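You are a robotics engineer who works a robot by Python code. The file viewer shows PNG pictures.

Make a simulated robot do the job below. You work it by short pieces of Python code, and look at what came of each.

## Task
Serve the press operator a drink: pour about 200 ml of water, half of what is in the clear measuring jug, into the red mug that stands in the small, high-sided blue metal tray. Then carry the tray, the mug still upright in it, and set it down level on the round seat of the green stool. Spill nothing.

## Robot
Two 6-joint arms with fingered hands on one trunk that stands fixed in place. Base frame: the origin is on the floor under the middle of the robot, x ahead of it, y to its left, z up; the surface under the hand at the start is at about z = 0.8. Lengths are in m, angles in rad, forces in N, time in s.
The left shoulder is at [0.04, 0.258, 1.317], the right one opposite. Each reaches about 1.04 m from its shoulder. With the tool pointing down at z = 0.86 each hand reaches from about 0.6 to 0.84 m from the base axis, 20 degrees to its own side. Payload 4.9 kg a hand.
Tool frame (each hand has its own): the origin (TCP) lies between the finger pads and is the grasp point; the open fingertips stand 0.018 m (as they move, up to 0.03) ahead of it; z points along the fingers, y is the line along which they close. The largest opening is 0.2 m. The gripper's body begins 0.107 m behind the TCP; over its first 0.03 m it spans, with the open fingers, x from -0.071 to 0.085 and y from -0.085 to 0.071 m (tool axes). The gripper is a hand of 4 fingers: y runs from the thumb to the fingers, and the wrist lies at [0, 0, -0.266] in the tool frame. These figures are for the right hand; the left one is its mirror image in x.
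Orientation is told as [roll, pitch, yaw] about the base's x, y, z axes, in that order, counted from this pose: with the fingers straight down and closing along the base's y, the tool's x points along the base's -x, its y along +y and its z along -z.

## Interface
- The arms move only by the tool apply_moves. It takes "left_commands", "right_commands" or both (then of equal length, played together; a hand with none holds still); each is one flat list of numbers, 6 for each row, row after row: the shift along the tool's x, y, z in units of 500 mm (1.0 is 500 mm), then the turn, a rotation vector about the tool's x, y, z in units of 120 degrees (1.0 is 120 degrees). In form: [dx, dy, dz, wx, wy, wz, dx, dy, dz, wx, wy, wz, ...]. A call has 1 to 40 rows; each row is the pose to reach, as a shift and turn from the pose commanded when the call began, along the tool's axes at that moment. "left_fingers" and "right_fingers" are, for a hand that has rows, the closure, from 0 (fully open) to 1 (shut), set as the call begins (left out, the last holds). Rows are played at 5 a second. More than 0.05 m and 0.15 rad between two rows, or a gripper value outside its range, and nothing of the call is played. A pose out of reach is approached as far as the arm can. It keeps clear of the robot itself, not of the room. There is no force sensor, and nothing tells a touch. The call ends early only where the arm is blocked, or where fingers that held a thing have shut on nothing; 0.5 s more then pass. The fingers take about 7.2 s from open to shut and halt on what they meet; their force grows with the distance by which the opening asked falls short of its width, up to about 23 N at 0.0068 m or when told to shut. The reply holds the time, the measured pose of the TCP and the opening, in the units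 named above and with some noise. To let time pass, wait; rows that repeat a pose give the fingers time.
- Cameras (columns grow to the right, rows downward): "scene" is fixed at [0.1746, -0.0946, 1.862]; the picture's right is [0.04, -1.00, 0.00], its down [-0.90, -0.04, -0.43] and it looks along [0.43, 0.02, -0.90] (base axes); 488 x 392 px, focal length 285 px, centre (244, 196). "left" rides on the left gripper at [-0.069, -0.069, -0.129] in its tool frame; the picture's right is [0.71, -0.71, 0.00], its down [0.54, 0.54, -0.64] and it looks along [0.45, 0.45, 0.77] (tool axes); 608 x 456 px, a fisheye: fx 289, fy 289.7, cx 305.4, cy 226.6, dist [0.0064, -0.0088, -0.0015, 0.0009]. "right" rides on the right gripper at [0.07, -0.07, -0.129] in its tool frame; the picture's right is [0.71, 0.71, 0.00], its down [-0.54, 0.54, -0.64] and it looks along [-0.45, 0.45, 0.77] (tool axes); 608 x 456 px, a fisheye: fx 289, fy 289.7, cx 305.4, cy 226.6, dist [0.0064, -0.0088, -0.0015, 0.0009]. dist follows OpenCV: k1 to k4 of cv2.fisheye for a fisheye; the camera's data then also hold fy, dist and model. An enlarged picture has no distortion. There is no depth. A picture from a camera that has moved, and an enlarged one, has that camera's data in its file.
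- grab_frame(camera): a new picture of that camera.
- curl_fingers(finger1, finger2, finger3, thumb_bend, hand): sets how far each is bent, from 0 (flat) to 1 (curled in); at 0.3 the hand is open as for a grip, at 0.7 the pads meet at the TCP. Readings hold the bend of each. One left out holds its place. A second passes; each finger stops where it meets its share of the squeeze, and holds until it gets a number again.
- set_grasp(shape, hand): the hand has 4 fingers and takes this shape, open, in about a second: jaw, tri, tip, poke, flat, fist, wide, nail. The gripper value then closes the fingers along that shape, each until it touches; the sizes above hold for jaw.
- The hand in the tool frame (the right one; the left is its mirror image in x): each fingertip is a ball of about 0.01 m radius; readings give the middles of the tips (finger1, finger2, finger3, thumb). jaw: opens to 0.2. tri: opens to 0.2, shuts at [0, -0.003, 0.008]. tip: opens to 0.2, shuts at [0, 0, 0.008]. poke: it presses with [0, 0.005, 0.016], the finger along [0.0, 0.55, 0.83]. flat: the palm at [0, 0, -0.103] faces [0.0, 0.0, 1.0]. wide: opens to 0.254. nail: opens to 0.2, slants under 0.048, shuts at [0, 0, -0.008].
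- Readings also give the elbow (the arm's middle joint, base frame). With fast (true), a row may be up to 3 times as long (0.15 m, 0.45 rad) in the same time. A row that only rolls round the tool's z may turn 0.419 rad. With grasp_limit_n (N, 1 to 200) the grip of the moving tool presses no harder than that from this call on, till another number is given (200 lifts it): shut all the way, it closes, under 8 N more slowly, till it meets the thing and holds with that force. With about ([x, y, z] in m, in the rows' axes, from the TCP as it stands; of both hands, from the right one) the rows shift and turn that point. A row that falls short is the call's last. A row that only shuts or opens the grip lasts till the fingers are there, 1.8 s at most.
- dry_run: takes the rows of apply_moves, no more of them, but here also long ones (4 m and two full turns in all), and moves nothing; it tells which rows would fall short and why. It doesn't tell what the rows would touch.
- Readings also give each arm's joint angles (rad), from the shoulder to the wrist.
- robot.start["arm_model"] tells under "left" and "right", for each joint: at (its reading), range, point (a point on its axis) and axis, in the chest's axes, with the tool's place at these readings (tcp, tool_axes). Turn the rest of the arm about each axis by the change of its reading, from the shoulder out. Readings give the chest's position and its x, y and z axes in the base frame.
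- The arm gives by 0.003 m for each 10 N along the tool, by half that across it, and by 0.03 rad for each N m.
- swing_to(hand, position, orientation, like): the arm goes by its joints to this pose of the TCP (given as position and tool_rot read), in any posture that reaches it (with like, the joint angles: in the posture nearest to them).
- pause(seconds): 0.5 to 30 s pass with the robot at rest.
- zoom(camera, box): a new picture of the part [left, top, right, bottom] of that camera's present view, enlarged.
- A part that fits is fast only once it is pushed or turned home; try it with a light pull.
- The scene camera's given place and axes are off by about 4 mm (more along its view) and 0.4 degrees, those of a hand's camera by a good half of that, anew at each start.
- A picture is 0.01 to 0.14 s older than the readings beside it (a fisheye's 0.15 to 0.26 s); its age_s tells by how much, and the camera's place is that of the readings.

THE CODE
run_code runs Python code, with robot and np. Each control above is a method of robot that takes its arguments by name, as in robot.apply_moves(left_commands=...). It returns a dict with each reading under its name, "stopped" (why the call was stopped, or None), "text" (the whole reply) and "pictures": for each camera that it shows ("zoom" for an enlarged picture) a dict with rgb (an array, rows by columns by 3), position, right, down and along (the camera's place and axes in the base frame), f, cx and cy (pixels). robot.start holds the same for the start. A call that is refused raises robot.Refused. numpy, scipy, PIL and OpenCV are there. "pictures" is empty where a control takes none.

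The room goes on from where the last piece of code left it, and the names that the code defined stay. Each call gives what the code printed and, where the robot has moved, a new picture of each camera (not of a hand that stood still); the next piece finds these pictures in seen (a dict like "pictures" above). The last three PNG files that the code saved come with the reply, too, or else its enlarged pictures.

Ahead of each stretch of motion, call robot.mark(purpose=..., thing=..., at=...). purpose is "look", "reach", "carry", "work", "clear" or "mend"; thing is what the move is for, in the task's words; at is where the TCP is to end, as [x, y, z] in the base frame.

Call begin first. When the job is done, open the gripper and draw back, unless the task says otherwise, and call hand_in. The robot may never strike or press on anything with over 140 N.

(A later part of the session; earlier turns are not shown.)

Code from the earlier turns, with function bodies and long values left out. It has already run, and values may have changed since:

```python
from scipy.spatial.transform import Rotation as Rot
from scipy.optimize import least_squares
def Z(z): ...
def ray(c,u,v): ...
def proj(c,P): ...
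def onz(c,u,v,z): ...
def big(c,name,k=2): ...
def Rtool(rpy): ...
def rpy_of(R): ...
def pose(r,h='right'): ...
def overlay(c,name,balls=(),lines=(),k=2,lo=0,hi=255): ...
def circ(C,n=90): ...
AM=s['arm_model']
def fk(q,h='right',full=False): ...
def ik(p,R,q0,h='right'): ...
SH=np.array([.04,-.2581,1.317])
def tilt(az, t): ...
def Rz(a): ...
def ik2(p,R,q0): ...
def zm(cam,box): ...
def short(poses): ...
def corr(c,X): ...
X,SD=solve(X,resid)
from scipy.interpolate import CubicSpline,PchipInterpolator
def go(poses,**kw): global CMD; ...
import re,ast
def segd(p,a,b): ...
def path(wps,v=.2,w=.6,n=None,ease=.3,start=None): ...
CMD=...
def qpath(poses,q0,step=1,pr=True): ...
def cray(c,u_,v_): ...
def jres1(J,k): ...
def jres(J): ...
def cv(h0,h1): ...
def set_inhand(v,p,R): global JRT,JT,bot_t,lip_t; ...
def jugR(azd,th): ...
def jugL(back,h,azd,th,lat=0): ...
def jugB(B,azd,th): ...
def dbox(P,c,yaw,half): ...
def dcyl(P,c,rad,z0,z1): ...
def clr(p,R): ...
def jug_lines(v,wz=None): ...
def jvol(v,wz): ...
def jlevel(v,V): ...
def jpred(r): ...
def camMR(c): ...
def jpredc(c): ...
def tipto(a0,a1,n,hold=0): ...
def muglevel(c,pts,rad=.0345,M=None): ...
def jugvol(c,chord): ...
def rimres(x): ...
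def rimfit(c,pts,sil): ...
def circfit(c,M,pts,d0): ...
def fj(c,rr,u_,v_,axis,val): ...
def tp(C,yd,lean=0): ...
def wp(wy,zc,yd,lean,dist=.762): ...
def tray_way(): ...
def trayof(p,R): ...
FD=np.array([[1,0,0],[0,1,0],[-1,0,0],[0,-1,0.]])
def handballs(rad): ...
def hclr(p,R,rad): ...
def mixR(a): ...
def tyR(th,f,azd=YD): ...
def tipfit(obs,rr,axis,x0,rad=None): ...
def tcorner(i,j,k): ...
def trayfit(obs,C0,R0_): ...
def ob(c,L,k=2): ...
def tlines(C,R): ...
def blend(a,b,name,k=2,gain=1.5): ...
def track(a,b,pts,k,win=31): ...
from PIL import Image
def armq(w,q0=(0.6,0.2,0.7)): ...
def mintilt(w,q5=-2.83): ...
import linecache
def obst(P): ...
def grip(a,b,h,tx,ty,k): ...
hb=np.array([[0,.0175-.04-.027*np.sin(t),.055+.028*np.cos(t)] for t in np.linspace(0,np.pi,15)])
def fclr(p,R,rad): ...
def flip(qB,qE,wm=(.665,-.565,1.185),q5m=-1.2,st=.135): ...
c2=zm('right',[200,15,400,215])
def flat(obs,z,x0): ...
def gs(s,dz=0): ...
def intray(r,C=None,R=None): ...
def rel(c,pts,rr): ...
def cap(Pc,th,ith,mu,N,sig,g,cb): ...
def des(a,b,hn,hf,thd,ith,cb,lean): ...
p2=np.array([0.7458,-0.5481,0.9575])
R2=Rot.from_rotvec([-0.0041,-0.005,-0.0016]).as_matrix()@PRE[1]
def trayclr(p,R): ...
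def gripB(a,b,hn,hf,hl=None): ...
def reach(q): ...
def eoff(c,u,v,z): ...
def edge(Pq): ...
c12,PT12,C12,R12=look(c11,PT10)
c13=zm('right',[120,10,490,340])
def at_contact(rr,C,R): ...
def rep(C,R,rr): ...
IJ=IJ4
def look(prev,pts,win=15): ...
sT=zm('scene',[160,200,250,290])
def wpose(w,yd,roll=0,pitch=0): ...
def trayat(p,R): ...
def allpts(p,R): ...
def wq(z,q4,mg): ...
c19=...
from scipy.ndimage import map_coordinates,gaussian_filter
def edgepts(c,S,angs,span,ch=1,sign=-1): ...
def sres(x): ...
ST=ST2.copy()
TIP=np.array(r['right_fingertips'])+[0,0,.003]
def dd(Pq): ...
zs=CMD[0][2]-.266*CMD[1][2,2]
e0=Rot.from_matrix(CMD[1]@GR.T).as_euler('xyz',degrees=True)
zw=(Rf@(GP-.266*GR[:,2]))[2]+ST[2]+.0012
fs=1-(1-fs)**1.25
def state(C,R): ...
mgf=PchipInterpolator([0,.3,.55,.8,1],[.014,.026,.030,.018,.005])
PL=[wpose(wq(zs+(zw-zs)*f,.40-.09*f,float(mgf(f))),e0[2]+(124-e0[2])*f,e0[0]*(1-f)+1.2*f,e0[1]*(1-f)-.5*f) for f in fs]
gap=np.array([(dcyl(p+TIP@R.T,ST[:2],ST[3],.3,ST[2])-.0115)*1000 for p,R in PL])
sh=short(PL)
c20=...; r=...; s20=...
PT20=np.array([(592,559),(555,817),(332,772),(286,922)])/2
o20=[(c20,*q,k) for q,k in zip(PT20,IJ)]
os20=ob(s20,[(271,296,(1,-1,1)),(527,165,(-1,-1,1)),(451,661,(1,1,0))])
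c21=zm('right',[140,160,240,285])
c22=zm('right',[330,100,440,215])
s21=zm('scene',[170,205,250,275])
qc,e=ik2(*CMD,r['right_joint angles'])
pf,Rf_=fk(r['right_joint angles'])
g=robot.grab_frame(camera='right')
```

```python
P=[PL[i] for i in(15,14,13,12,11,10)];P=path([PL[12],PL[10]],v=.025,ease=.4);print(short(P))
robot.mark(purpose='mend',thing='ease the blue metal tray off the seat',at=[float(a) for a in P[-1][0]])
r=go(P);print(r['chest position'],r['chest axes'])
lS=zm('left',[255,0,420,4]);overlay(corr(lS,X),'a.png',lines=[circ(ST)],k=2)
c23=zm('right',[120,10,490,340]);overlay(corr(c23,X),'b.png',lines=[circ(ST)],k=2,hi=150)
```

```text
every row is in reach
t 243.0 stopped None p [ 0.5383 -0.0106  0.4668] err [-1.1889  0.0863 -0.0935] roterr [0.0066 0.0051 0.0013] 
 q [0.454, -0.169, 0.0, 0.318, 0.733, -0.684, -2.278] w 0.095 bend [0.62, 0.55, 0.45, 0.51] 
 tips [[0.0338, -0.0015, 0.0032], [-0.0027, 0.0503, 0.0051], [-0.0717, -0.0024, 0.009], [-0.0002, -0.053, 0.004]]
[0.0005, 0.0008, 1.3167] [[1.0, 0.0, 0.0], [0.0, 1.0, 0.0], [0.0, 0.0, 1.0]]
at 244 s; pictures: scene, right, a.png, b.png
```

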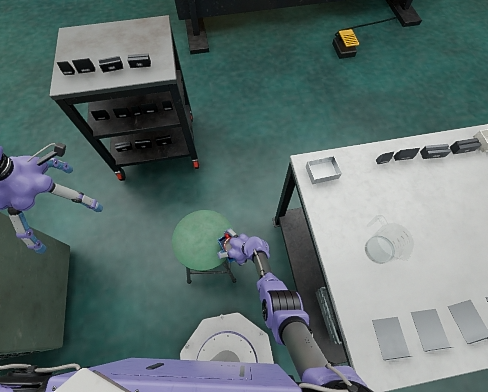

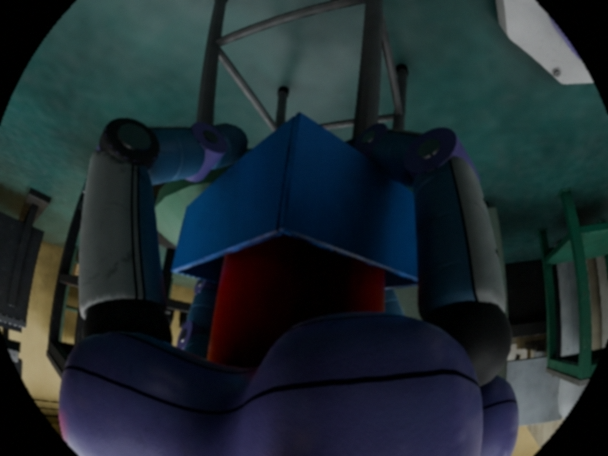

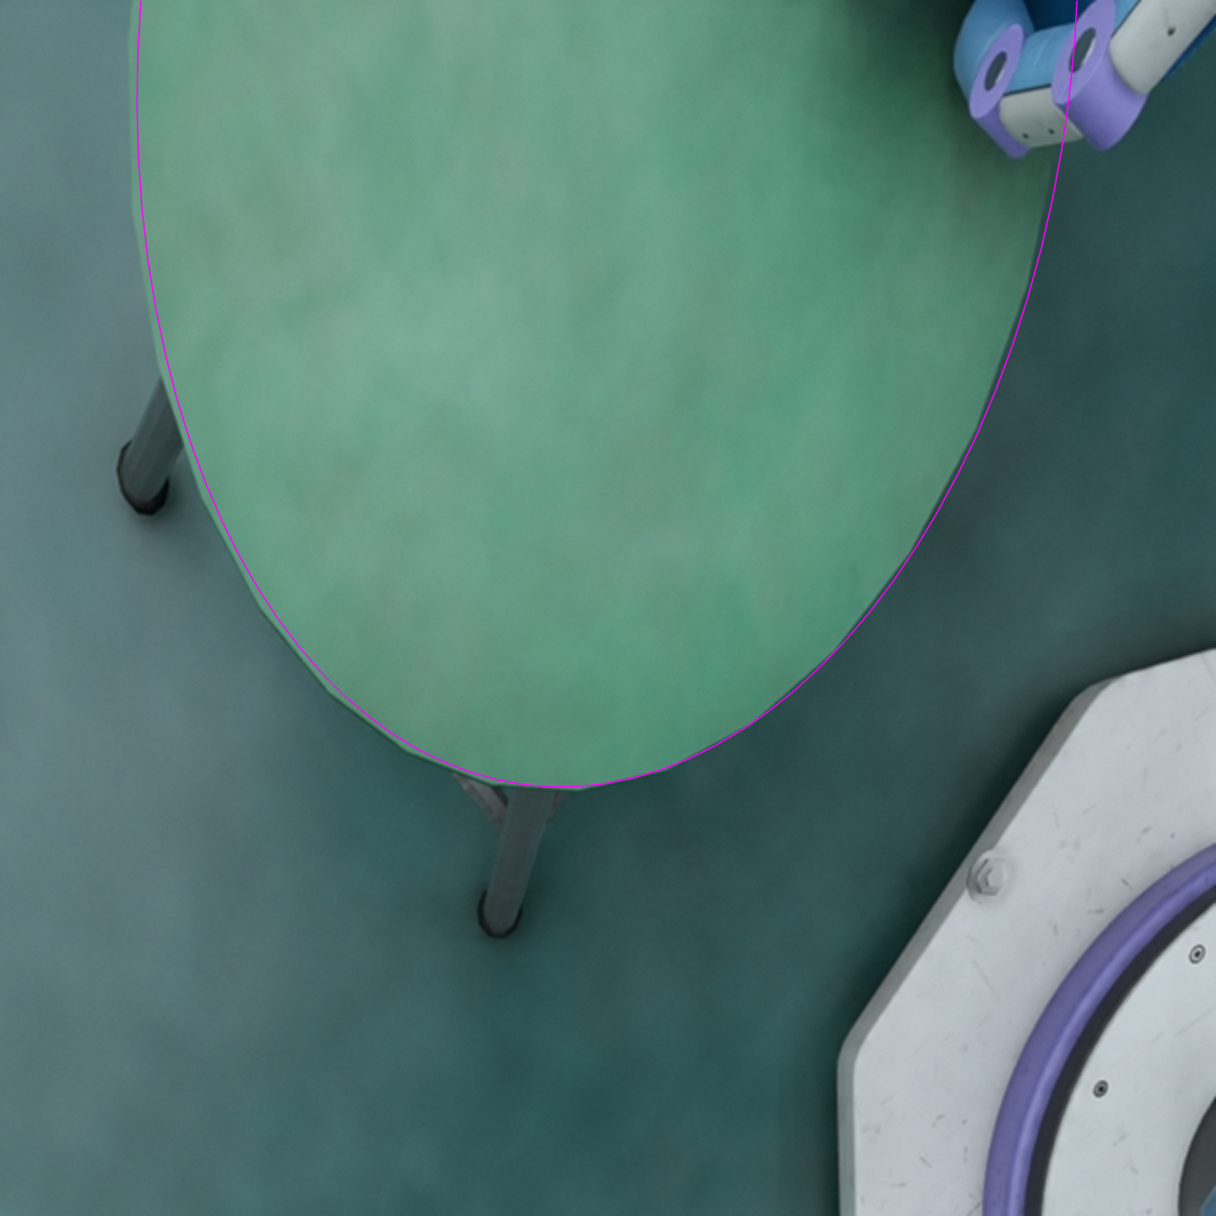

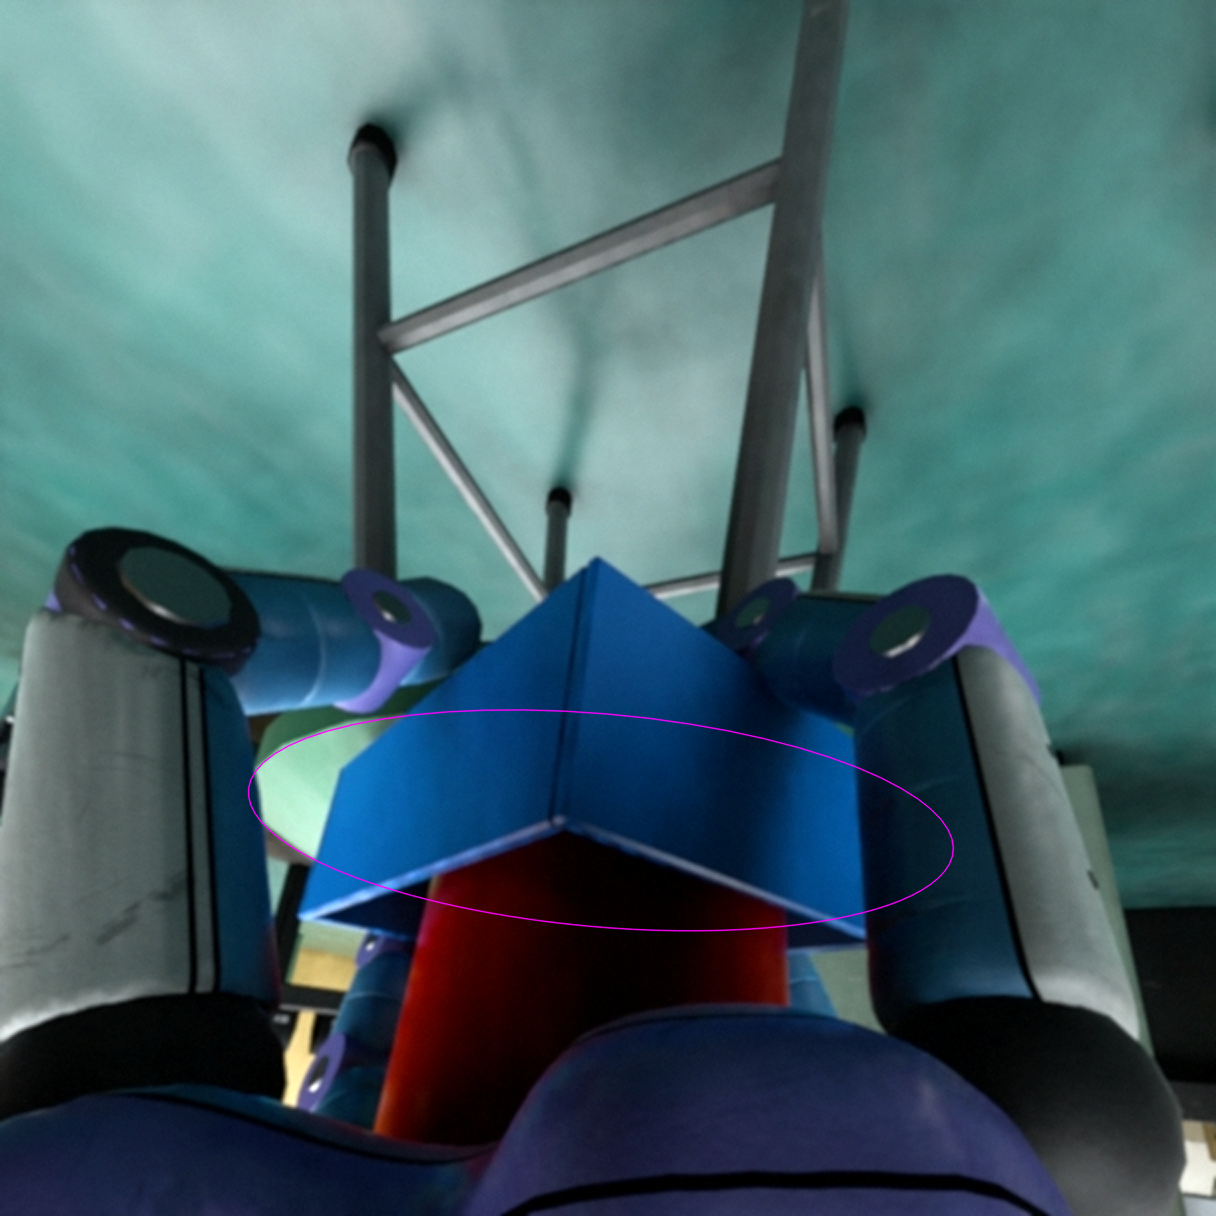

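```python
def avg(cam,box,n=4):
    L=[zm(cam,box) for i in range(n)];c=dict(L[0]);c['rgb']=np.mean([a['rgb'].astype(float) for a in L],0);return c
lS=avg('left',[225,0,450,4]);sS=avg('scene',[170,205,245,275])
def tex(c,Pq):
    uv=proj(corr(c,X),Pq.reshape(-1,3));a=c['rgb'];g=np.log(a[...,0]+5)-.5*np.log(a[...,1]+5)
    ok_=(uv[:,0]>2)&(uv[:,1]>2)&(uv[:,0]<a.shape[1]-2)&(uv[:,1]<a.shape[0]-2)
    return map_coordinates(g,[uv[:,1]-.5,uv[:,0]-.5],order=1,mode='nearest').reshape(Pq.shape[:2]),ok_.reshape(Pq.shape[:2])
gx=np.arange(-.17,.1701,.001);GX,GY=np.meshgrid(gx,gx,indexing='ij');RR=np.hypot(GX,GY)
pl=edgepts(lS,ST,np.radians(np.arange(190,250,6)),4);print('left rim',[round((np.linalg.norm(onz(corr(lS,X),*q,ST[2])[:2]-ST[:2])-ST[3])*1000,1) for q in pl])
free=(np.hypot(GX+ST[0]-.54,GY+ST[1]+.01)>.115)&(RR<.152)
def bp(a,m): 
    f=lambda s:gaussian_filter(a*m,s)/(gaussian_filter(m*1.,s)+1e-6);return f(2)-f(7)
hs=np.arange(-.012,.045,.001);bins=[0,.03,.05,.07,.09,.11,.125,.14,.15];Sc=[]
for h in hs:
    Pq=np.dstack([GX+ST[0],GY+ST[1],np.full_like(GX,ST[2]+h)]);a,ma=tex(lS,Pq);b,mb=tex(sS,Pq);m=ma&mb&free;a=bp(a,m);b=bp(b,m)
    Sc.append([np.corrcoef(a[k],b[k])[0,1] for k in[m&(RR>=r0)&(RR<r1) for r0,r1 in zip(bins,bins[1:])]])
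    if abs(h-.016)<1e-4: Image.fromarray(np.clip(128+np.hstack([a*m,b*m])*4000,0,255).astype(np.uint8)).resize((1364,682)).save('a.png')
Sc=np.array(Sc)
for j in range(len(bins)-1): print(bins[j],bins[j+1],'h',round(hs[Sc[:,j].argmax()]*1000),'ncc',round(Sc[:,j].max(),2),'at 0',round(Sc[12,j],2))
l2=zm('left',[200,0,520,4]);big(l2,'b.png',2)
```

```text
left rim [np.float64(-1.1), np.float64(-2.0), np.float64(-1.3), np.float64(-2.3), np.float64(-1.8), np.float64(-2.4), np.float64(-2.5), np.float64(-0.6), np.float64(2.0), np.float64(-3.5)]
0 0.03 h 12 ncc 0.9 at 0 0.51
0.03 0.05 h 11 ncc 0.85 at 0 0.56
0.05 0.07 h 10 ncc 0.88 at 0 0.56
0.07 0.09 h 11 ncc 0.88 at 0 0.62
0.09 0.11 h 10 ncc 0.91 at 0 0.69
0.11 0.125 h 9 ncc 0.86 at 0 0.63
0.125 0.14 h 8 ncc 0.89 at 0 0.61
0.14 0.15 h 1 ncc 0.77 at 0 0.77
at 248 s; pictures: a.png, b.png
```

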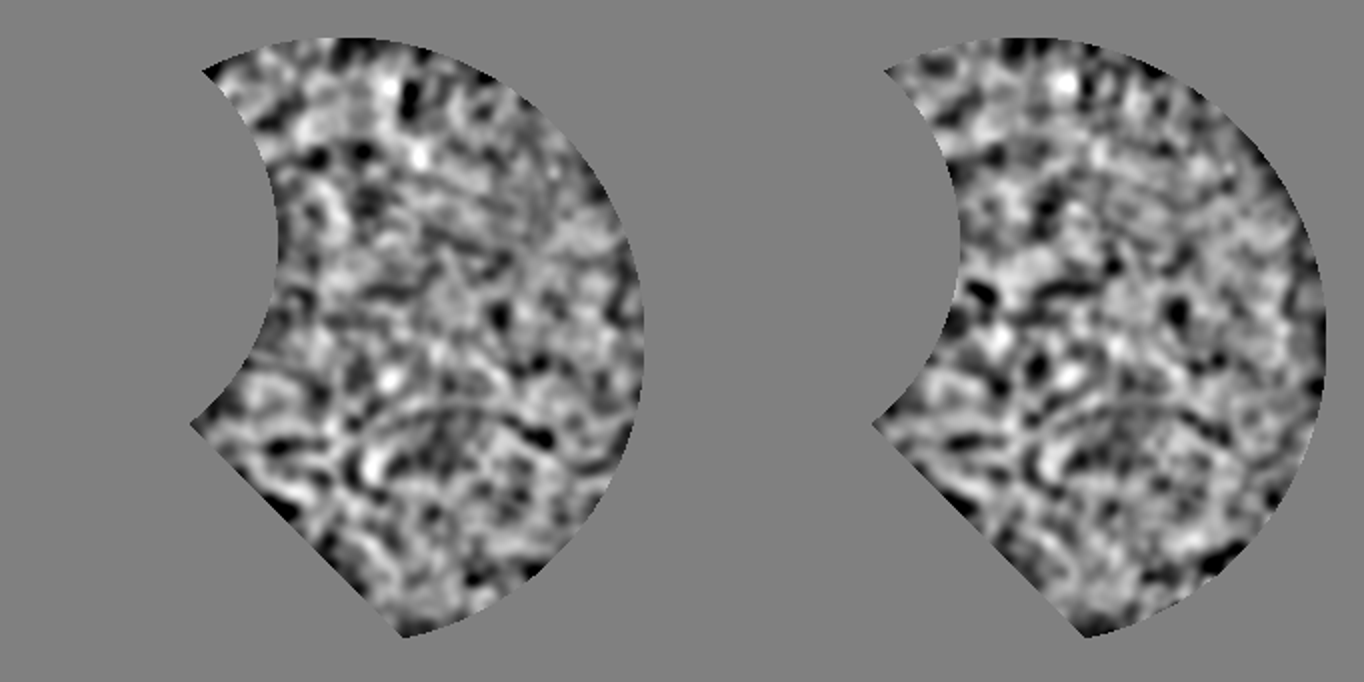

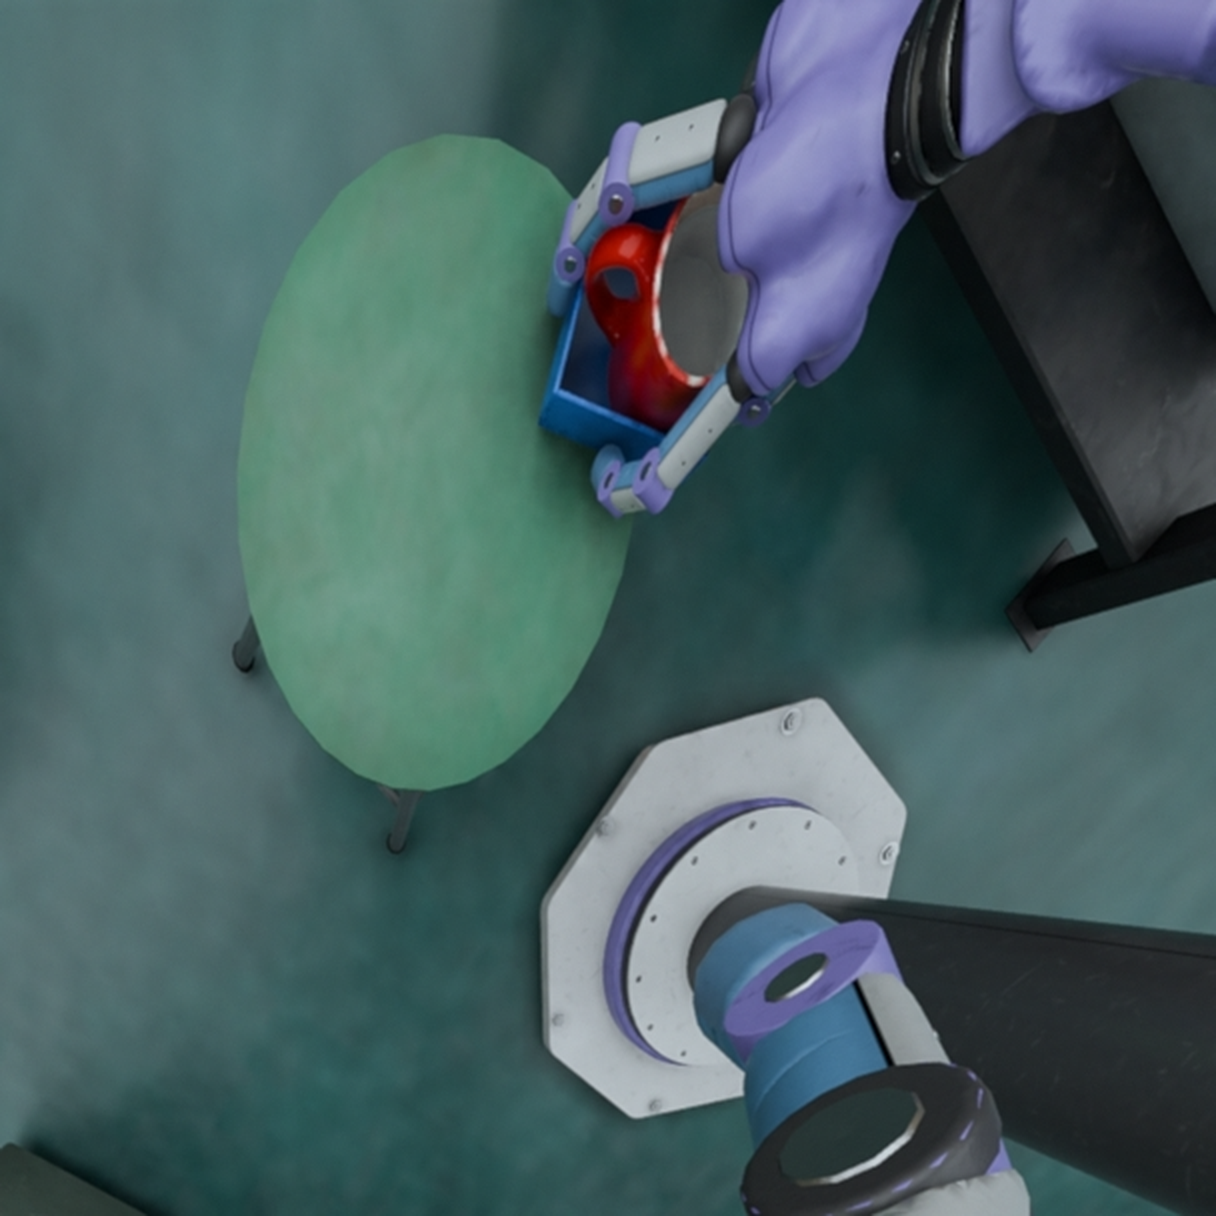

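```python
def camtool(c,p,R,u,v,yoff):
    o,d=ray(corr(c,X),u/2,v/2);o=R.T@(o-p);d=R.T@d;return o+d*(yoff-o[1])/d[1]
def posec(c):  # tool pose from the camera's own data
    g0=c23;p,R=pose(r);Mc=lambda c:np.c_[c['right'],c['down'],c['along']];Rn=Mc(c)@Mc(g0).T@R;return np.array(c['position'])-Rn@R.T@(np.array(g0['position'])-p),Rn
for nm,c,po,dip,pip,y,t in[('now',c23,pose(r),(751,610),(898,630),-.0012,(.0338,.0032)),('.050',c12,posec(c12),(805,572),(947,610),-.0005,(.0502,.0092)),('.101',c13,posec(c13),(1001,441),(1088,560),0,(.1012,.0082)),('.0375',c2,(p2,R2),(961,847),(1260,905),0,(.0375,.0074))]:
    D=camtool(c,*po,*dip,y-.0103);Pp=camtool(c,*po,*pip,y*.6-.012);v=np.array(t)-D[[0,2]];print(nm,'dip',D[[0,2]],'pip',Pp[[0,2]],'dip->read',np.linalg.norm(v).round(4),np.degrees(np.arctan2(-v[0],v[1])).round(1),'mid',np.linalg.norm(D-Pp).round(4),np.degrees(np.arctan2(Pp[0]-D[0],D[2]-Pp[2])).round(1))
rr2={'right_position':p2,'right_tool_rot':rpy_of(R2)}
tipfit([(c2,[(800,880),(772,912),(761,950),(770,992),(795,1025),(835,1045)],2)],rr2,0,[.0375,.011,.01],.0105)
bins=[.1,.115,.125,.132,.138,.143,.148,.153];Sc=[];free=(np.hypot(GX+ST[0]-.54,GY+ST[1]+.01)>.115)&(RR<.154)
for h in hs:
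    Pq=np.dstack([GX+ST[0],GY+ST[1],np.full_like(GX,ST[2]+h)]);a,ma=tex(lS,Pq+[0,.0015,0]);b,mb=tex(sS,Pq);m=ma&mb&free;a=bp(a,m);b=bp(b,m)
    Sc.append([np.corrcoef(a[k],b[k])[0,1] for k in[m&(RR>=r0)&(RR<r1) for r0,r1 in zip(bins,bins[1:])]])
Sc=np.array(Sc);print([(bins[j],round(hs[Sc[:,j].argmax()]*1000),round(float(Sc[:,j].max()),2)) for j in range(len(bins)-1)])
PT23=np.array([(599,556),(559,814),(341,770),(297,917)])/2
C23,R23=trayfit([(c23,*q,k) for q,k in zip(PT23,IJ)],*trayat(*pose(r)));rep(C23,R23,r);state(C23,R23)
c24=zm('right',[150,170,215,245]);overlay(corr(c24,X),'a.png',lines=[circ(ST),circ(ST+[0,0,.014,-.024])],k=2,hi=200)
```

```text
now dip [ 0.0566 -0.0033] pip [ 0.0745 -0.0449] dip->read 0.0238 74.0 mid 0.0452 23.3
.050 dip [ 0.069  -0.0047] pip [ 0.0805 -0.0475] dip->read 0.0234 53.5 mid 0.0443 15.0
.101 dip [ 0.1035 -0.0139] pip [ 0.0939 -0.0558] dip->read 0.0222 6.0 mid 0.043 -12.9
.0375 dip [ 0.0553 -0.0033] pip [ 0.0721 -0.0455] dip->read 0.0208 58.9 mid 0.0454 21.8
[0.0356 0.016  0.01  ] [ 0.1  0.1  0.1 -0.2 -0.1  0.3]
[(0.1, 13, 0.86), (0.115, 12, 0.84), (0.125, 12, 0.9), (0.132, 11, 0.88), (0.138, 7, 0.73), (0.143, 4, 0.74), (0.148, 1, 0.77)]
tray [ 0.5429 -0.0116  0.4627] roll,pitch,yaw [ -0.3663  -2.4072 122.116 ] res 0.26
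[[0.0062, 0.0328, -0.0128], [0.0531, -0.0011, 0.0132], [-0.004, -0.0657, 0.0241], [-0.0469, 0.0013, -0.0129]]
 hand in tray [0.0035 0.0033 0.0039] z [ 0.2308 -0.4128 -0.8811] tilt 28.2 az -60.8
 corners [0.4605, 0.4612, 0.4642, 0.465] com edge 320.3
 d: com 0.165 centre 0.1553 tips [0.1778 0.1268 0.1181 0.1894] tip z [ 2.4 30.6 39.5  0.3] corner z [12.9, 13.7, 16.7, 17.4]
at 250 s; pictures: a.png
```

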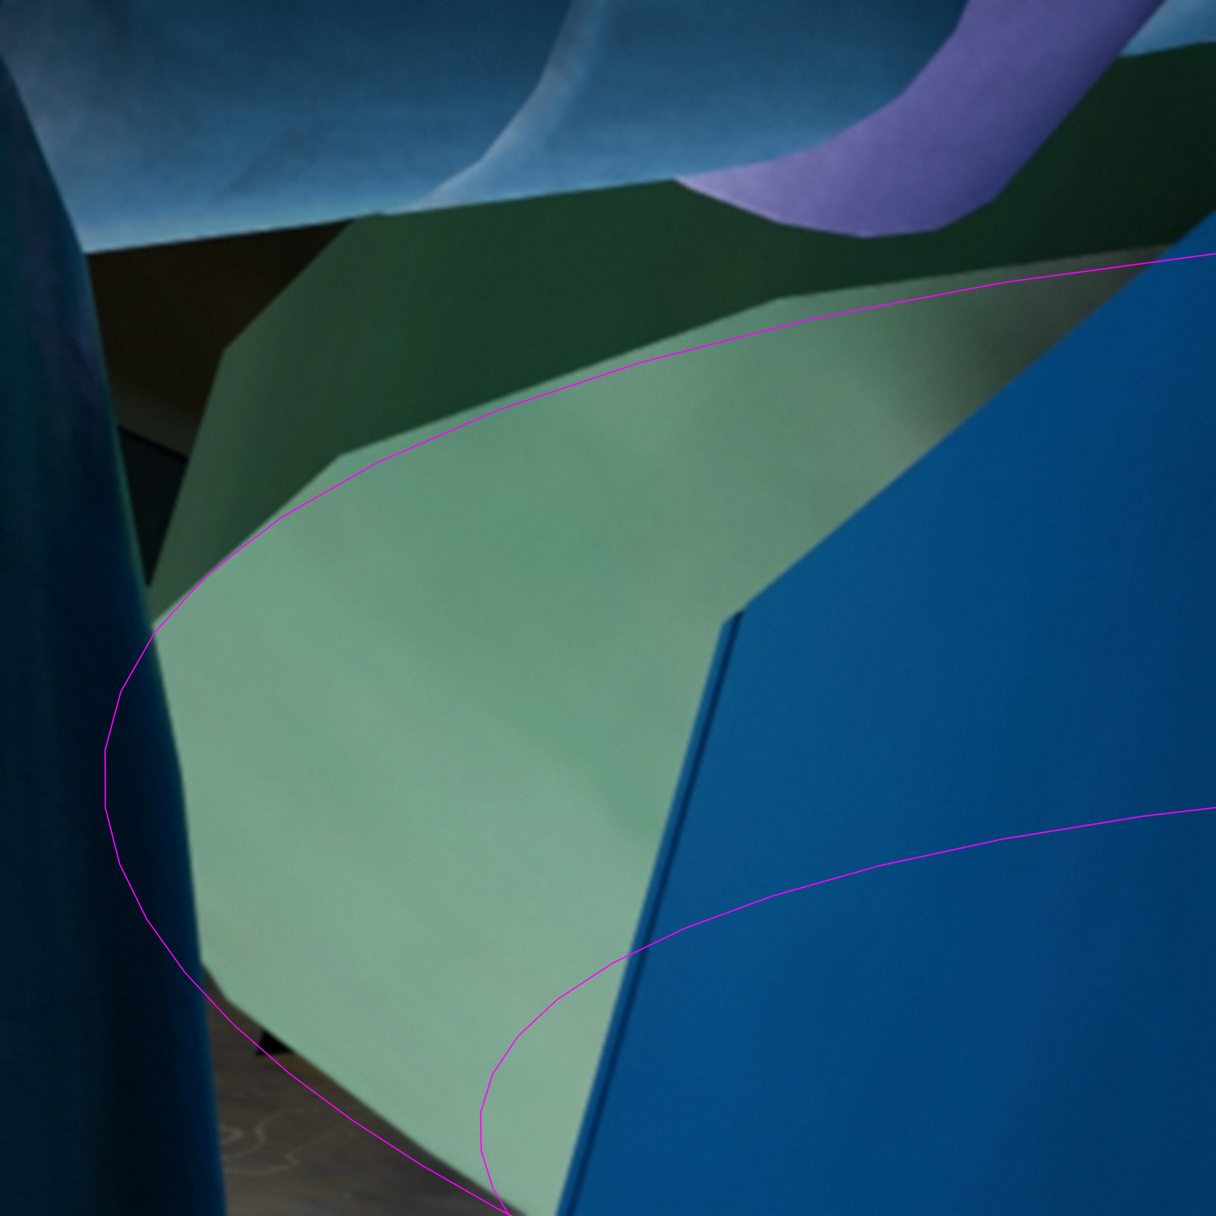

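```python
ZT=ST[2]+.014;RF=.135
def seatgap(Pq):
    Pq=np.atleast_2d(Pq);q=np.c_[np.linalg.norm(Pq[:,:2]-ST[:2],axis=1),Pq[:,2]];V=np.array([[0,ZT],[RF,ZT],[.16,ST[2]],[.16,.4]]);D=[]
    for a,b in zip(V,V[1:]):
        t=np.clip((q-a)@(b-a)/((b-a)@(b-a)),0,1);D.append(np.linalg.norm(q-a-np.outer(t,b-a),axis=1))
    ins=(q[:,0]<.16)&(q[:,1]<np.interp(q[:,0],V[:3,0],V[:3,1]));return np.min(D,0)*np.where(ins,-1,1)
def fing(i,a):
    g=lambda v:np.interp(a,[.01,.0375,.0502,.1012,.135],v);dip=np.array([g([.034,.0565,.068,.1035,.127]),g([.001,-.0033,-.005,-.0139,-.024])]);pip=np.array([g([.058,.073,.0795,.094,.106]),g([-.042,-.0455,-.0475,-.0558,-.063])]);rd=np.array([a,g([.008,.008,.008,.008,-.002])])
    u=(rd-dip)/np.linalg.norm(rd-dip);tip=rd+.004*np.array([u[1],-u[0]]);pts=[(.055,-.115,.015),(*pip,.0135),(*dip,.0115),(*tip,.0105)]
    return np.array([np.r_[FD[i]*q[0]+[0,0,q[1]],q[2]] for k in range(3) for q in np.linspace(pts[k],pts[k+1],9)])
def toW(B,p,R): return p+B[:,:3]@R.T
def tgap(B,p,R,C,Rt): return (dbox((toW(B,p,R)-C)@Rt,np.array([0,0,.0218]),0,np.array([.0447,.06,.0218]))-B[:,3]).min()
def mgap(B,p,R,C,Rt):
    Pq=(toW(B,p,R)-C)@Rt;return min((dcyl(Pq,np.array([0,.0175]),.04,0,.098)-B[:,3]).min(),(np.linalg.norm(Pq[:,None]-hb,axis=2).min(1)-.006-B[:,3]).min())
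p_,R_=pose(r);print('now: tray gaps',[round(tgap(fing(i,a),p_,R_,C23,R23)*1000,1) for i,a in enumerate((.0375,.05,.072,.053))],'seat gaps',[round((seatgap(toW(fing(i,a),p_,R_))-fing(i,a)[:,3]).min()*1000,1) for i,a in enumerate((.0375,.05,.072,.053))])
crk=R_.T@(C23+R23@[.004,.06,0]-p_)
def rest(p,R,yd,th=.043):
    def mk(x): Rt=Rot.from_euler('xyz',[x[0],x[1],yd],degrees=True).as_matrix();return p+R@crk-Rt@[.004,.06,0],Rt
    def res(x): C,Rt=mk(x);return [((C+Rt@tcorner(1,-1,0))[2]-ZT)*1000,tgap(fing(3,th),p,R,C,Rt)*1000]
    f=least_squares(res,[10,12]);return (*mk(f.x),f.x)
w_now=CMD[0]-.266*CMD[1][:,2];print(w_now,np.degrees(np.arccos(-CMD[1][2,2])),np.degrees(np.arctan2(CMD[1][1,2],CMD[1][0,2])))
for dz in(.01,.02,.026,.032):
  for dyaw,dt in((4,0),(8,0),(8,3)):
    Rn=Rz(np.radians(dyaw))@tilt(np.arctan2(CMD[1][1,2],CMD[1][0,2]),np.radians(dt))@CMD[1];zc=CMD[0][2]+dz;w=wq(zc-.266*Rn[2,2],.32,.005);pn=w+.266*Rn[:,2]
    C,Rt,x_=rest(pn,Rn,124)
    print(dz,dyaw,dt,'move',np.round((pn-CMD[0])@Rz(np.radians(122)),3),'tilt',np.round(x_,1),'com flat',dd(C+Rt@[0,.011,0]),'seat gaps',[round((seatgap(toW(fing(i,a),pn,Rn))-fing(i,a)[:,3]).min()*1000) for i,a in((0,.0375),(3,.043))],'mug gaps',[round(mgap(fing(i,a),pn,Rn,C,Rt)*1000) for i,a in((1,.13),(2,.13))])
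sN=zm('scene',[160,200,250,290]);blend(sT,sN,'a.png',2,1.2)
```

```text
now: tray gaps [np.float64(-2.9), np.float64(1.5), np.float64(-2.6), np.float64(7.6)] seat gaps [np.float64(6.6), np.float64(0.3), np.float64(16.1), np.float64(17.5)]
[ 0.4817 -0.1285  0.6983] 29.563410122028422 63.88149358823533
0.01 4 0 move [ 0.02  -0.012  0.01 ] tilt [4.2 3.1] com flat 0.1432 seat gaps [-9, -7] mug gaps [6, 9]
0.01 8 0 move [ 0.027 -0.007  0.01 ] tilt [3.2 6.2] com flat 0.1457 seat gaps [-7, -9] mug gaps [6, 8]
0.01 8 3 move [ 0.036 -0.007  0.01 ] tilt [2.1 5.7] com flat 0.1407 seat gaps [-10, -13] mug gaps [6, 9]
0.02 4 0 move [ 0.018 -0.025  0.02 ] tilt [7.6 7.5] com flat 0.135 seat gaps [-5, -1] mug gaps [8, 11]
0.02 8 0 move [ 0.025 -0.019  0.02 ] tilt [ 6.5 10.8] com flat 0.137 seat gaps [-4, -4] mug gaps [7, 10]
0.02 8 3 move [ 0.034 -0.019  0.02 ] tilt [ 5.5 10.2] com flat 0.1312 seat gaps [-7, -8] mug gaps [8, 11]
0.026 4 0 move [ 0.017 -0.032  0.026] tilt [ 9.6 10.3] com flat 0.1307 seat gaps [-2, 2] mug gaps [9, 12]
0.026 8 0 move [ 0.024 -0.027  0.026] tilt [ 8.6 13.7] com flat 0.1325 seat gaps [-1, 0] mug gaps [8, 11]
0.026 8 3 move [ 0.033 -0.027  0.026] tilt [ 7.5 13.1] com flat 0.1262 seat gaps [-5, -3] mug gaps [9, 13]
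0.032 4 0 move [ 0.016 -0.039  0.032] tilt [11.7 13.1] com flat 0.1269 seat gaps [1, 6] mug gaps [10, 14]
0.032 8 0 move [ 0.023 -0.034  0.032] tilt [10.7 16.8] com flat 0.1285 seat gaps [1, 4] mug gaps [10, 13]
0.032 8 3 move [ 0.032 -0.034  0.032] tilt [ 9.6 16.1] com flat 0.1217 seat gaps [0, 3] mug gaps [11, 15]
at 252 s; pictures: a.png
```

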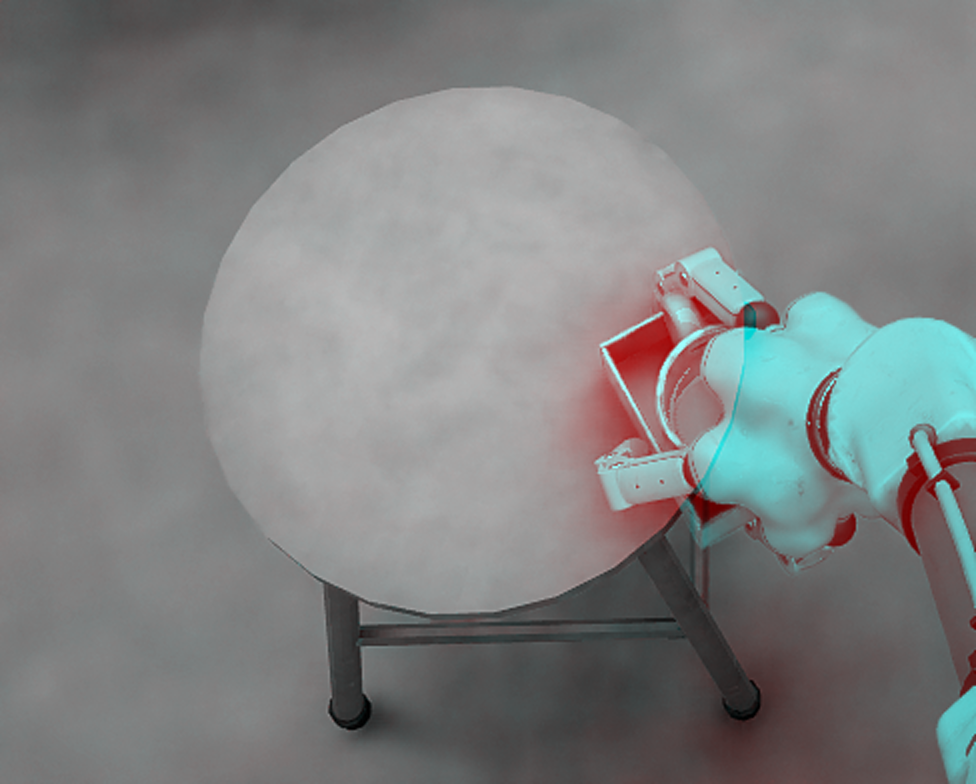

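```python
ks=sorted([k for k in linecache.cache if re.fullmatch(r'code\d+',k)],key=lambda k:int(k[4:]))
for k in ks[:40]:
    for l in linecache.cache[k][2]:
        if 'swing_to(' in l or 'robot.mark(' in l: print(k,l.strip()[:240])
def allikL(p,R,n=40):
    out=[];rng=np.random.default_rng(0);rg=np.array(AM['left']['range'])
    for i in range(n):
        q,e=ik(p,R,rng.uniform(rg[:,0],rg[:,1]),'left')
        if e<1e-4 and not any(np.abs(q-o).max()<.02 for o in out): out.append(q)
    return out
FDL=FD*[-1,1,1];SHL=SH*[1,-1,1]
HK=C23+R23@[.030,-.045,.027];print(HK)
def lpose(tip,fi,haz,taz,t,rad=.09):
    R=Rtool([0,0,0]);d=R@FDL[fi];R=tilt(np.radians(taz),np.radians(t))@Rz(np.radians(haz)-np.arctan2(d[1],d[0]))@R
    return np.array(tip)-R@(FDL[fi]*rad+[0,0,.009]),R
for fi in range(4):
    for tip,t in((HK+[0,0,.12],10),(HK,10),(HK+[.04,.13,0],15)):
        p,R=lpose(tip,fi,-105,-15,t);w=p-.266*R[:,2];print(fi,np.round(w,3),round(np.linalg.norm(w-SHL),3),np.round(allikL(p,R,16),2).tolist())
```

```text
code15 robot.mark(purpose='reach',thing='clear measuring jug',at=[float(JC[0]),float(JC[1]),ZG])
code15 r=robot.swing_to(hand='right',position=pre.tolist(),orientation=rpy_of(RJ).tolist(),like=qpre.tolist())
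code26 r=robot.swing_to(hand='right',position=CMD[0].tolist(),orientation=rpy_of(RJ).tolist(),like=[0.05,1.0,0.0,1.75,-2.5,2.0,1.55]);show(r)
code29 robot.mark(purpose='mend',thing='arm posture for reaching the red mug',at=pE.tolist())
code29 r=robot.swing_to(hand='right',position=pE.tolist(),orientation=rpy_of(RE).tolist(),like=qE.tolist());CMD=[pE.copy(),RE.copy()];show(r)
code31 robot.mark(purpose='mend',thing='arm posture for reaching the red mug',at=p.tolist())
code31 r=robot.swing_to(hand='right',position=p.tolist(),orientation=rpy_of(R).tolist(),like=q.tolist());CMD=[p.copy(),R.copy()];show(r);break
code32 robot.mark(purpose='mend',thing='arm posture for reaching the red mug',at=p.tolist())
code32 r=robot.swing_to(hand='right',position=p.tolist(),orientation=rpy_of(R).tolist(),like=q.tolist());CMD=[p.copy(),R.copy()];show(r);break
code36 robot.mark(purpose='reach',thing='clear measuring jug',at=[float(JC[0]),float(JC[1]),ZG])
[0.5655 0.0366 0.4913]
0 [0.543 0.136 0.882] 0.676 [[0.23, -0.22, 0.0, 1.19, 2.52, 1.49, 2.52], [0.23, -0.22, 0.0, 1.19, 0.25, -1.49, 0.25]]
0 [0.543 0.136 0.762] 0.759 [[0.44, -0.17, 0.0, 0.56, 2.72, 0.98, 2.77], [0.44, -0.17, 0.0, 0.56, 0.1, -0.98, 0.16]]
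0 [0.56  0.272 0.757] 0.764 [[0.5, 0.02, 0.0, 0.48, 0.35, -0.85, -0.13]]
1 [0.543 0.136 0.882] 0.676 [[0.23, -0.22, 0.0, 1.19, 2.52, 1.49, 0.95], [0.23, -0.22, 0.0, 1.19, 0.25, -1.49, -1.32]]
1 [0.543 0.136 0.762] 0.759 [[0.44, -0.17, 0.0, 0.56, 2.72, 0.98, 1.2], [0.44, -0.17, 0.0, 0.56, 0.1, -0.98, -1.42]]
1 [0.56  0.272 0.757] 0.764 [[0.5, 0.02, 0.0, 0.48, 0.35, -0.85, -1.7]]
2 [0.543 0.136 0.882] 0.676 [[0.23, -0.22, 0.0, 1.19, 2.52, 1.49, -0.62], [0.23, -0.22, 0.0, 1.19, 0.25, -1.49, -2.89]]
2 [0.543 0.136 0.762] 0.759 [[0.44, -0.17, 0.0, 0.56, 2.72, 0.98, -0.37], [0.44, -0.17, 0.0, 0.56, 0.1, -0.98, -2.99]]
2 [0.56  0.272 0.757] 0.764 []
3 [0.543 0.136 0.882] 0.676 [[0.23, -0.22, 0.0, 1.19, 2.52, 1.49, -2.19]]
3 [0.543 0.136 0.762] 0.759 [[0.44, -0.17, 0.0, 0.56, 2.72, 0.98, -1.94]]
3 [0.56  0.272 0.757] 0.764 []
at 252 s; pictures: none, as the robot has not moved
```

```python
qL=np.array(r['left_joint angles']);pL,RL=pose(r,'left')
def ikL(p,R,q0): return ik(p,R,q0,'left')
res=[]
for fi in(0,1):
  for off in([.02,.1,.2],[.03,.15,.25],[.0,.2,.3],[.05,.2,.4]):
    for taz,t in((-15,15),(-15,30),(-30,45),(-50,40),(0,50)):
        p,R=lpose(HK+off,fi,-105,taz,t)
        for q0 in([.4,0,0,1.,.3,-1.2,0-1.57*fi],[.4,0,0,1.,-2.6,1.,2.5-1.57*fi],[.4,0,0,1.,-2.6,1.,-2.9]):
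            q,e=ikL(p,R,q0)
            if e>1e-4: continue
            F=[fk(qL+(q-qL)*a,'left') for a in np.linspace(0,1,21)];Pj=np.array([f[0] for f in F]);rot=sum(Rot.from_matrix(a[1].T@b[1]).magnitude() for a,b in zip(F,F[1:]))
            res.append((round(max(segd(x_,pL,p) for x_ in Pj),3),round(rot,2),fi,off,taz,t,np.round(p,3).tolist(),np.round(q,2).tolist()))
res.sort(key=lambda t:t[0])
for t in res[:30]: print(t)
```

```text
(np.float64(0.084), 4.51, 0, [0.05, 0.2, 0.4], -30, 45, [0.639, 0.323, 0.881], [0.04, 0.54, 0.0, 1.82, -2.63, 1.29, 2.61])
(np.float64(0.084), 2.98, 1, [0.05, 0.2, 0.4], -30, 45, [0.639, 0.323, 0.881], [0.04, 0.54, 0.0, 1.82, -2.63, 1.29, 1.04])
(np.float64(0.097), 4.5, 0, [0.0, 0.2, 0.3], -30, 45, [0.589, 0.323, 0.781], [-0.14, 0.5, 0.0, 1.75, -2.54, 1.05, 2.55])
(np.float64(0.097), 2.98, 1, [0.0, 0.2, 0.3], -30, 45, [0.589, 0.323, 0.781], [-0.14, 0.5, 0.0, 1.75, -2.54, 1.05, 0.98])
(np.float64(0.119), 4.55, 0, [0.05, 0.2, 0.4], -50, 40, [0.643, 0.319, 0.865], [0.21, 0.51, 0.0, 1.6, -2.58, 1.59, 2.42])
(np.float64(0.119), 3.02, 1, [0.05, 0.2, 0.4], -50, 40, [0.643, 0.319, 0.865], [0.21, 0.51, 0.0, 1.6, -2.58, 1.59, 0.85])
(np.float64(0.128), 4.55, 0, [0.0, 0.2, 0.3], -50, 40, [0.593, 0.319, 0.765], [0.04, 0.48, 0.0, 1.56, -2.48, 1.38, 2.37])
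(np.float64(0.128), 3.01, 1, [0.0, 0.2, 0.3], -50, 40, [0.593, 0.319, 0.765], [0.04, 0.48, 0.0, 1.56, -2.48, 1.38, 0.8])
(np.float64(0.146), 4.53, 0, [0.03, 0.15, 0.25], -30, 45, [0.619, 0.273, 0.731], [-0.04, 0.28, 0.0, 1.59, -2.68, 1.05, 2.44])
(np.float64(0.146), 3.01, 1, [0.03, 0.15, 0.25], -30, 45, [0.619, 0.273, 0.731], [-0.04, 0.28, 0.0, 1.59, -2.68, 1.05, 0.86])
(np.float64(0.181), 4.55, 0, [0.02, 0.1, 0.2], -30, 45, [0.609, 0.223, 0.681], [-0.05, 0.14, 0.0, 1.51, -2.74, 0.95, 2.39])
(np.float64(0.181), 4.59, 0, [0.03, 0.15, 0.25], -50, 40, [0.623, 0.269, 0.715], [0.13, 0.3, 0.0, 1.39, -2.62, 1.34, 2.3])
(np.float64(0.181), 3.04, 1, [0.02, 0.1, 0.2], -30, 45, [0.609, 0.223, 0.681], [-0.05, 0.14, 0.0, 1.51, -2.74, 0.95, 0.82])
(np.float64(0.181), 3.07, 1, [0.03, 0.15, 0.25], -50, 40, [0.623, 0.269, 0.715], [0.13, 0.3, 0.0, 1.39, -2.62, 1.34, 0.73])
(np.float64(0.201), 4.63, 0, [0.0, 0.2, 0.3], 0, 50, [0.574, 0.324, 0.815], [-0.28, 0.28, 0.0, 2.0, 0.41, -0.98, 0.15])
(np.float64(0.201), 3.61, 1, [0.0, 0.2, 0.3], 0, 50, [0.574, 0.324, 0.815], [-0.28, 0.28, 0.0, 2.0, 0.41, -0.98, -1.42])
(np.float64(0.209), 4.68, 0, [0.02, 0.1, 0.2], 0, 50, [0.594, 0.224, 0.715], [-0.21, -0.1, 0.0, 1.71, 0.11, -0.73, -0.1])
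(np.float64(0.209), 3.69, 1, [0.02, 0.1, 0.2], 0, 50, [0.594, 0.224, 0.715], [-0.21, -0.1, 0.0, 1.71, 0.11, -0.73, -1.67])
(np.float64(0.21), 4.68, 0, [0.03, 0.15, 0.25], 0, 50, [0.604, 0.274, 0.765], [-0.19, 0.05, 0.0, 1.82, 0.27, -0.88, -0.01])
(np.float64(0.21), 3.7, 1, [0.03, 0.15, 0.25], 0, 50, [0.604, 0.274, 0.765], [-0.19, 0.05, 0.0, 1.82, 0.27, -0.88, -1.58])
(np.float64(0.213), 4.61, 0, [0.02, 0.1, 0.2], -50, 40, [0.613, 0.219, 0.665], [0.11, 0.18, 0.0, 1.31, -2.67, 1.24, 2.28])
(np.float64(0.213), 3.09, 1, [0.02, 0.1, 0.2], -50, 40, [0.613, 0.219, 0.665], [0.11, 0.18, 0.0, 1.31, -2.67, 1.24, 0.71])
(np.float64(0.229), 4.71, 0, [0.05, 0.2, 0.4], 0, 50, [0.624, 0.324, 0.915], [-0.08, 0.32, 0.0, 2.07, 0.57, -1.3, 0.27])
(np.float64(0.229), 3.73, 1, [0.05, 0.2, 0.4], 0, 50, [0.624, 0.324, 0.915], [-0.08, 0.32, 0.0, 2.07, 0.57, -1.3, -1.3])
(np.float64(0.258), 4.96, 0, [0.0, 0.2, 0.3], -30, 45, [0.589, 0.323, 0.781], [-0.14, 0.5, 0.0, 1.75, 1.17, -1.05, -0.03])
(np.float64(0.258), 3.92, 1, [0.0, 0.2, 0.3], -30, 45, [0.589, 0.323, 0.781], [-0.14, 0.5, 0.0, 1.75, 1.17, -1.05, -1.6])
(np.float64(0.277), 4.99, 0, [0.0, 0.2, 0.3], -15, 30, [0.584, 0.325, 0.799], [-0.03, 0.35, 0.0, 1.85, 0.9, -1.54, 0.28])
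(np.float64(0.277), 4.05, 1, [0.0, 0.2, 0.3], -15, 30, [0.584, 0.325, 0.799], [-0.03, 0.35, 0.0, 1.85, 0.9, -1.54, -1.29])
(np.float64(0.278), 5.03, 0, [0.05, 0.2, 0.4], -30, 45, [0.639, 0.323, 0.881], [0.04, 0.54, 0.0, 1.82, 1.23, -1.29, 0.19])
(np.float64(0.278), 4.0, 1, [0.05, 0.2, 0.4], -30, 45, [0.639, 0.323, 0.881], [0.04, 0.54, 0.0, 1.82, 1.23, -1.29, -1.38])
at 252 s; pictures: none, as the robot has not moved
```

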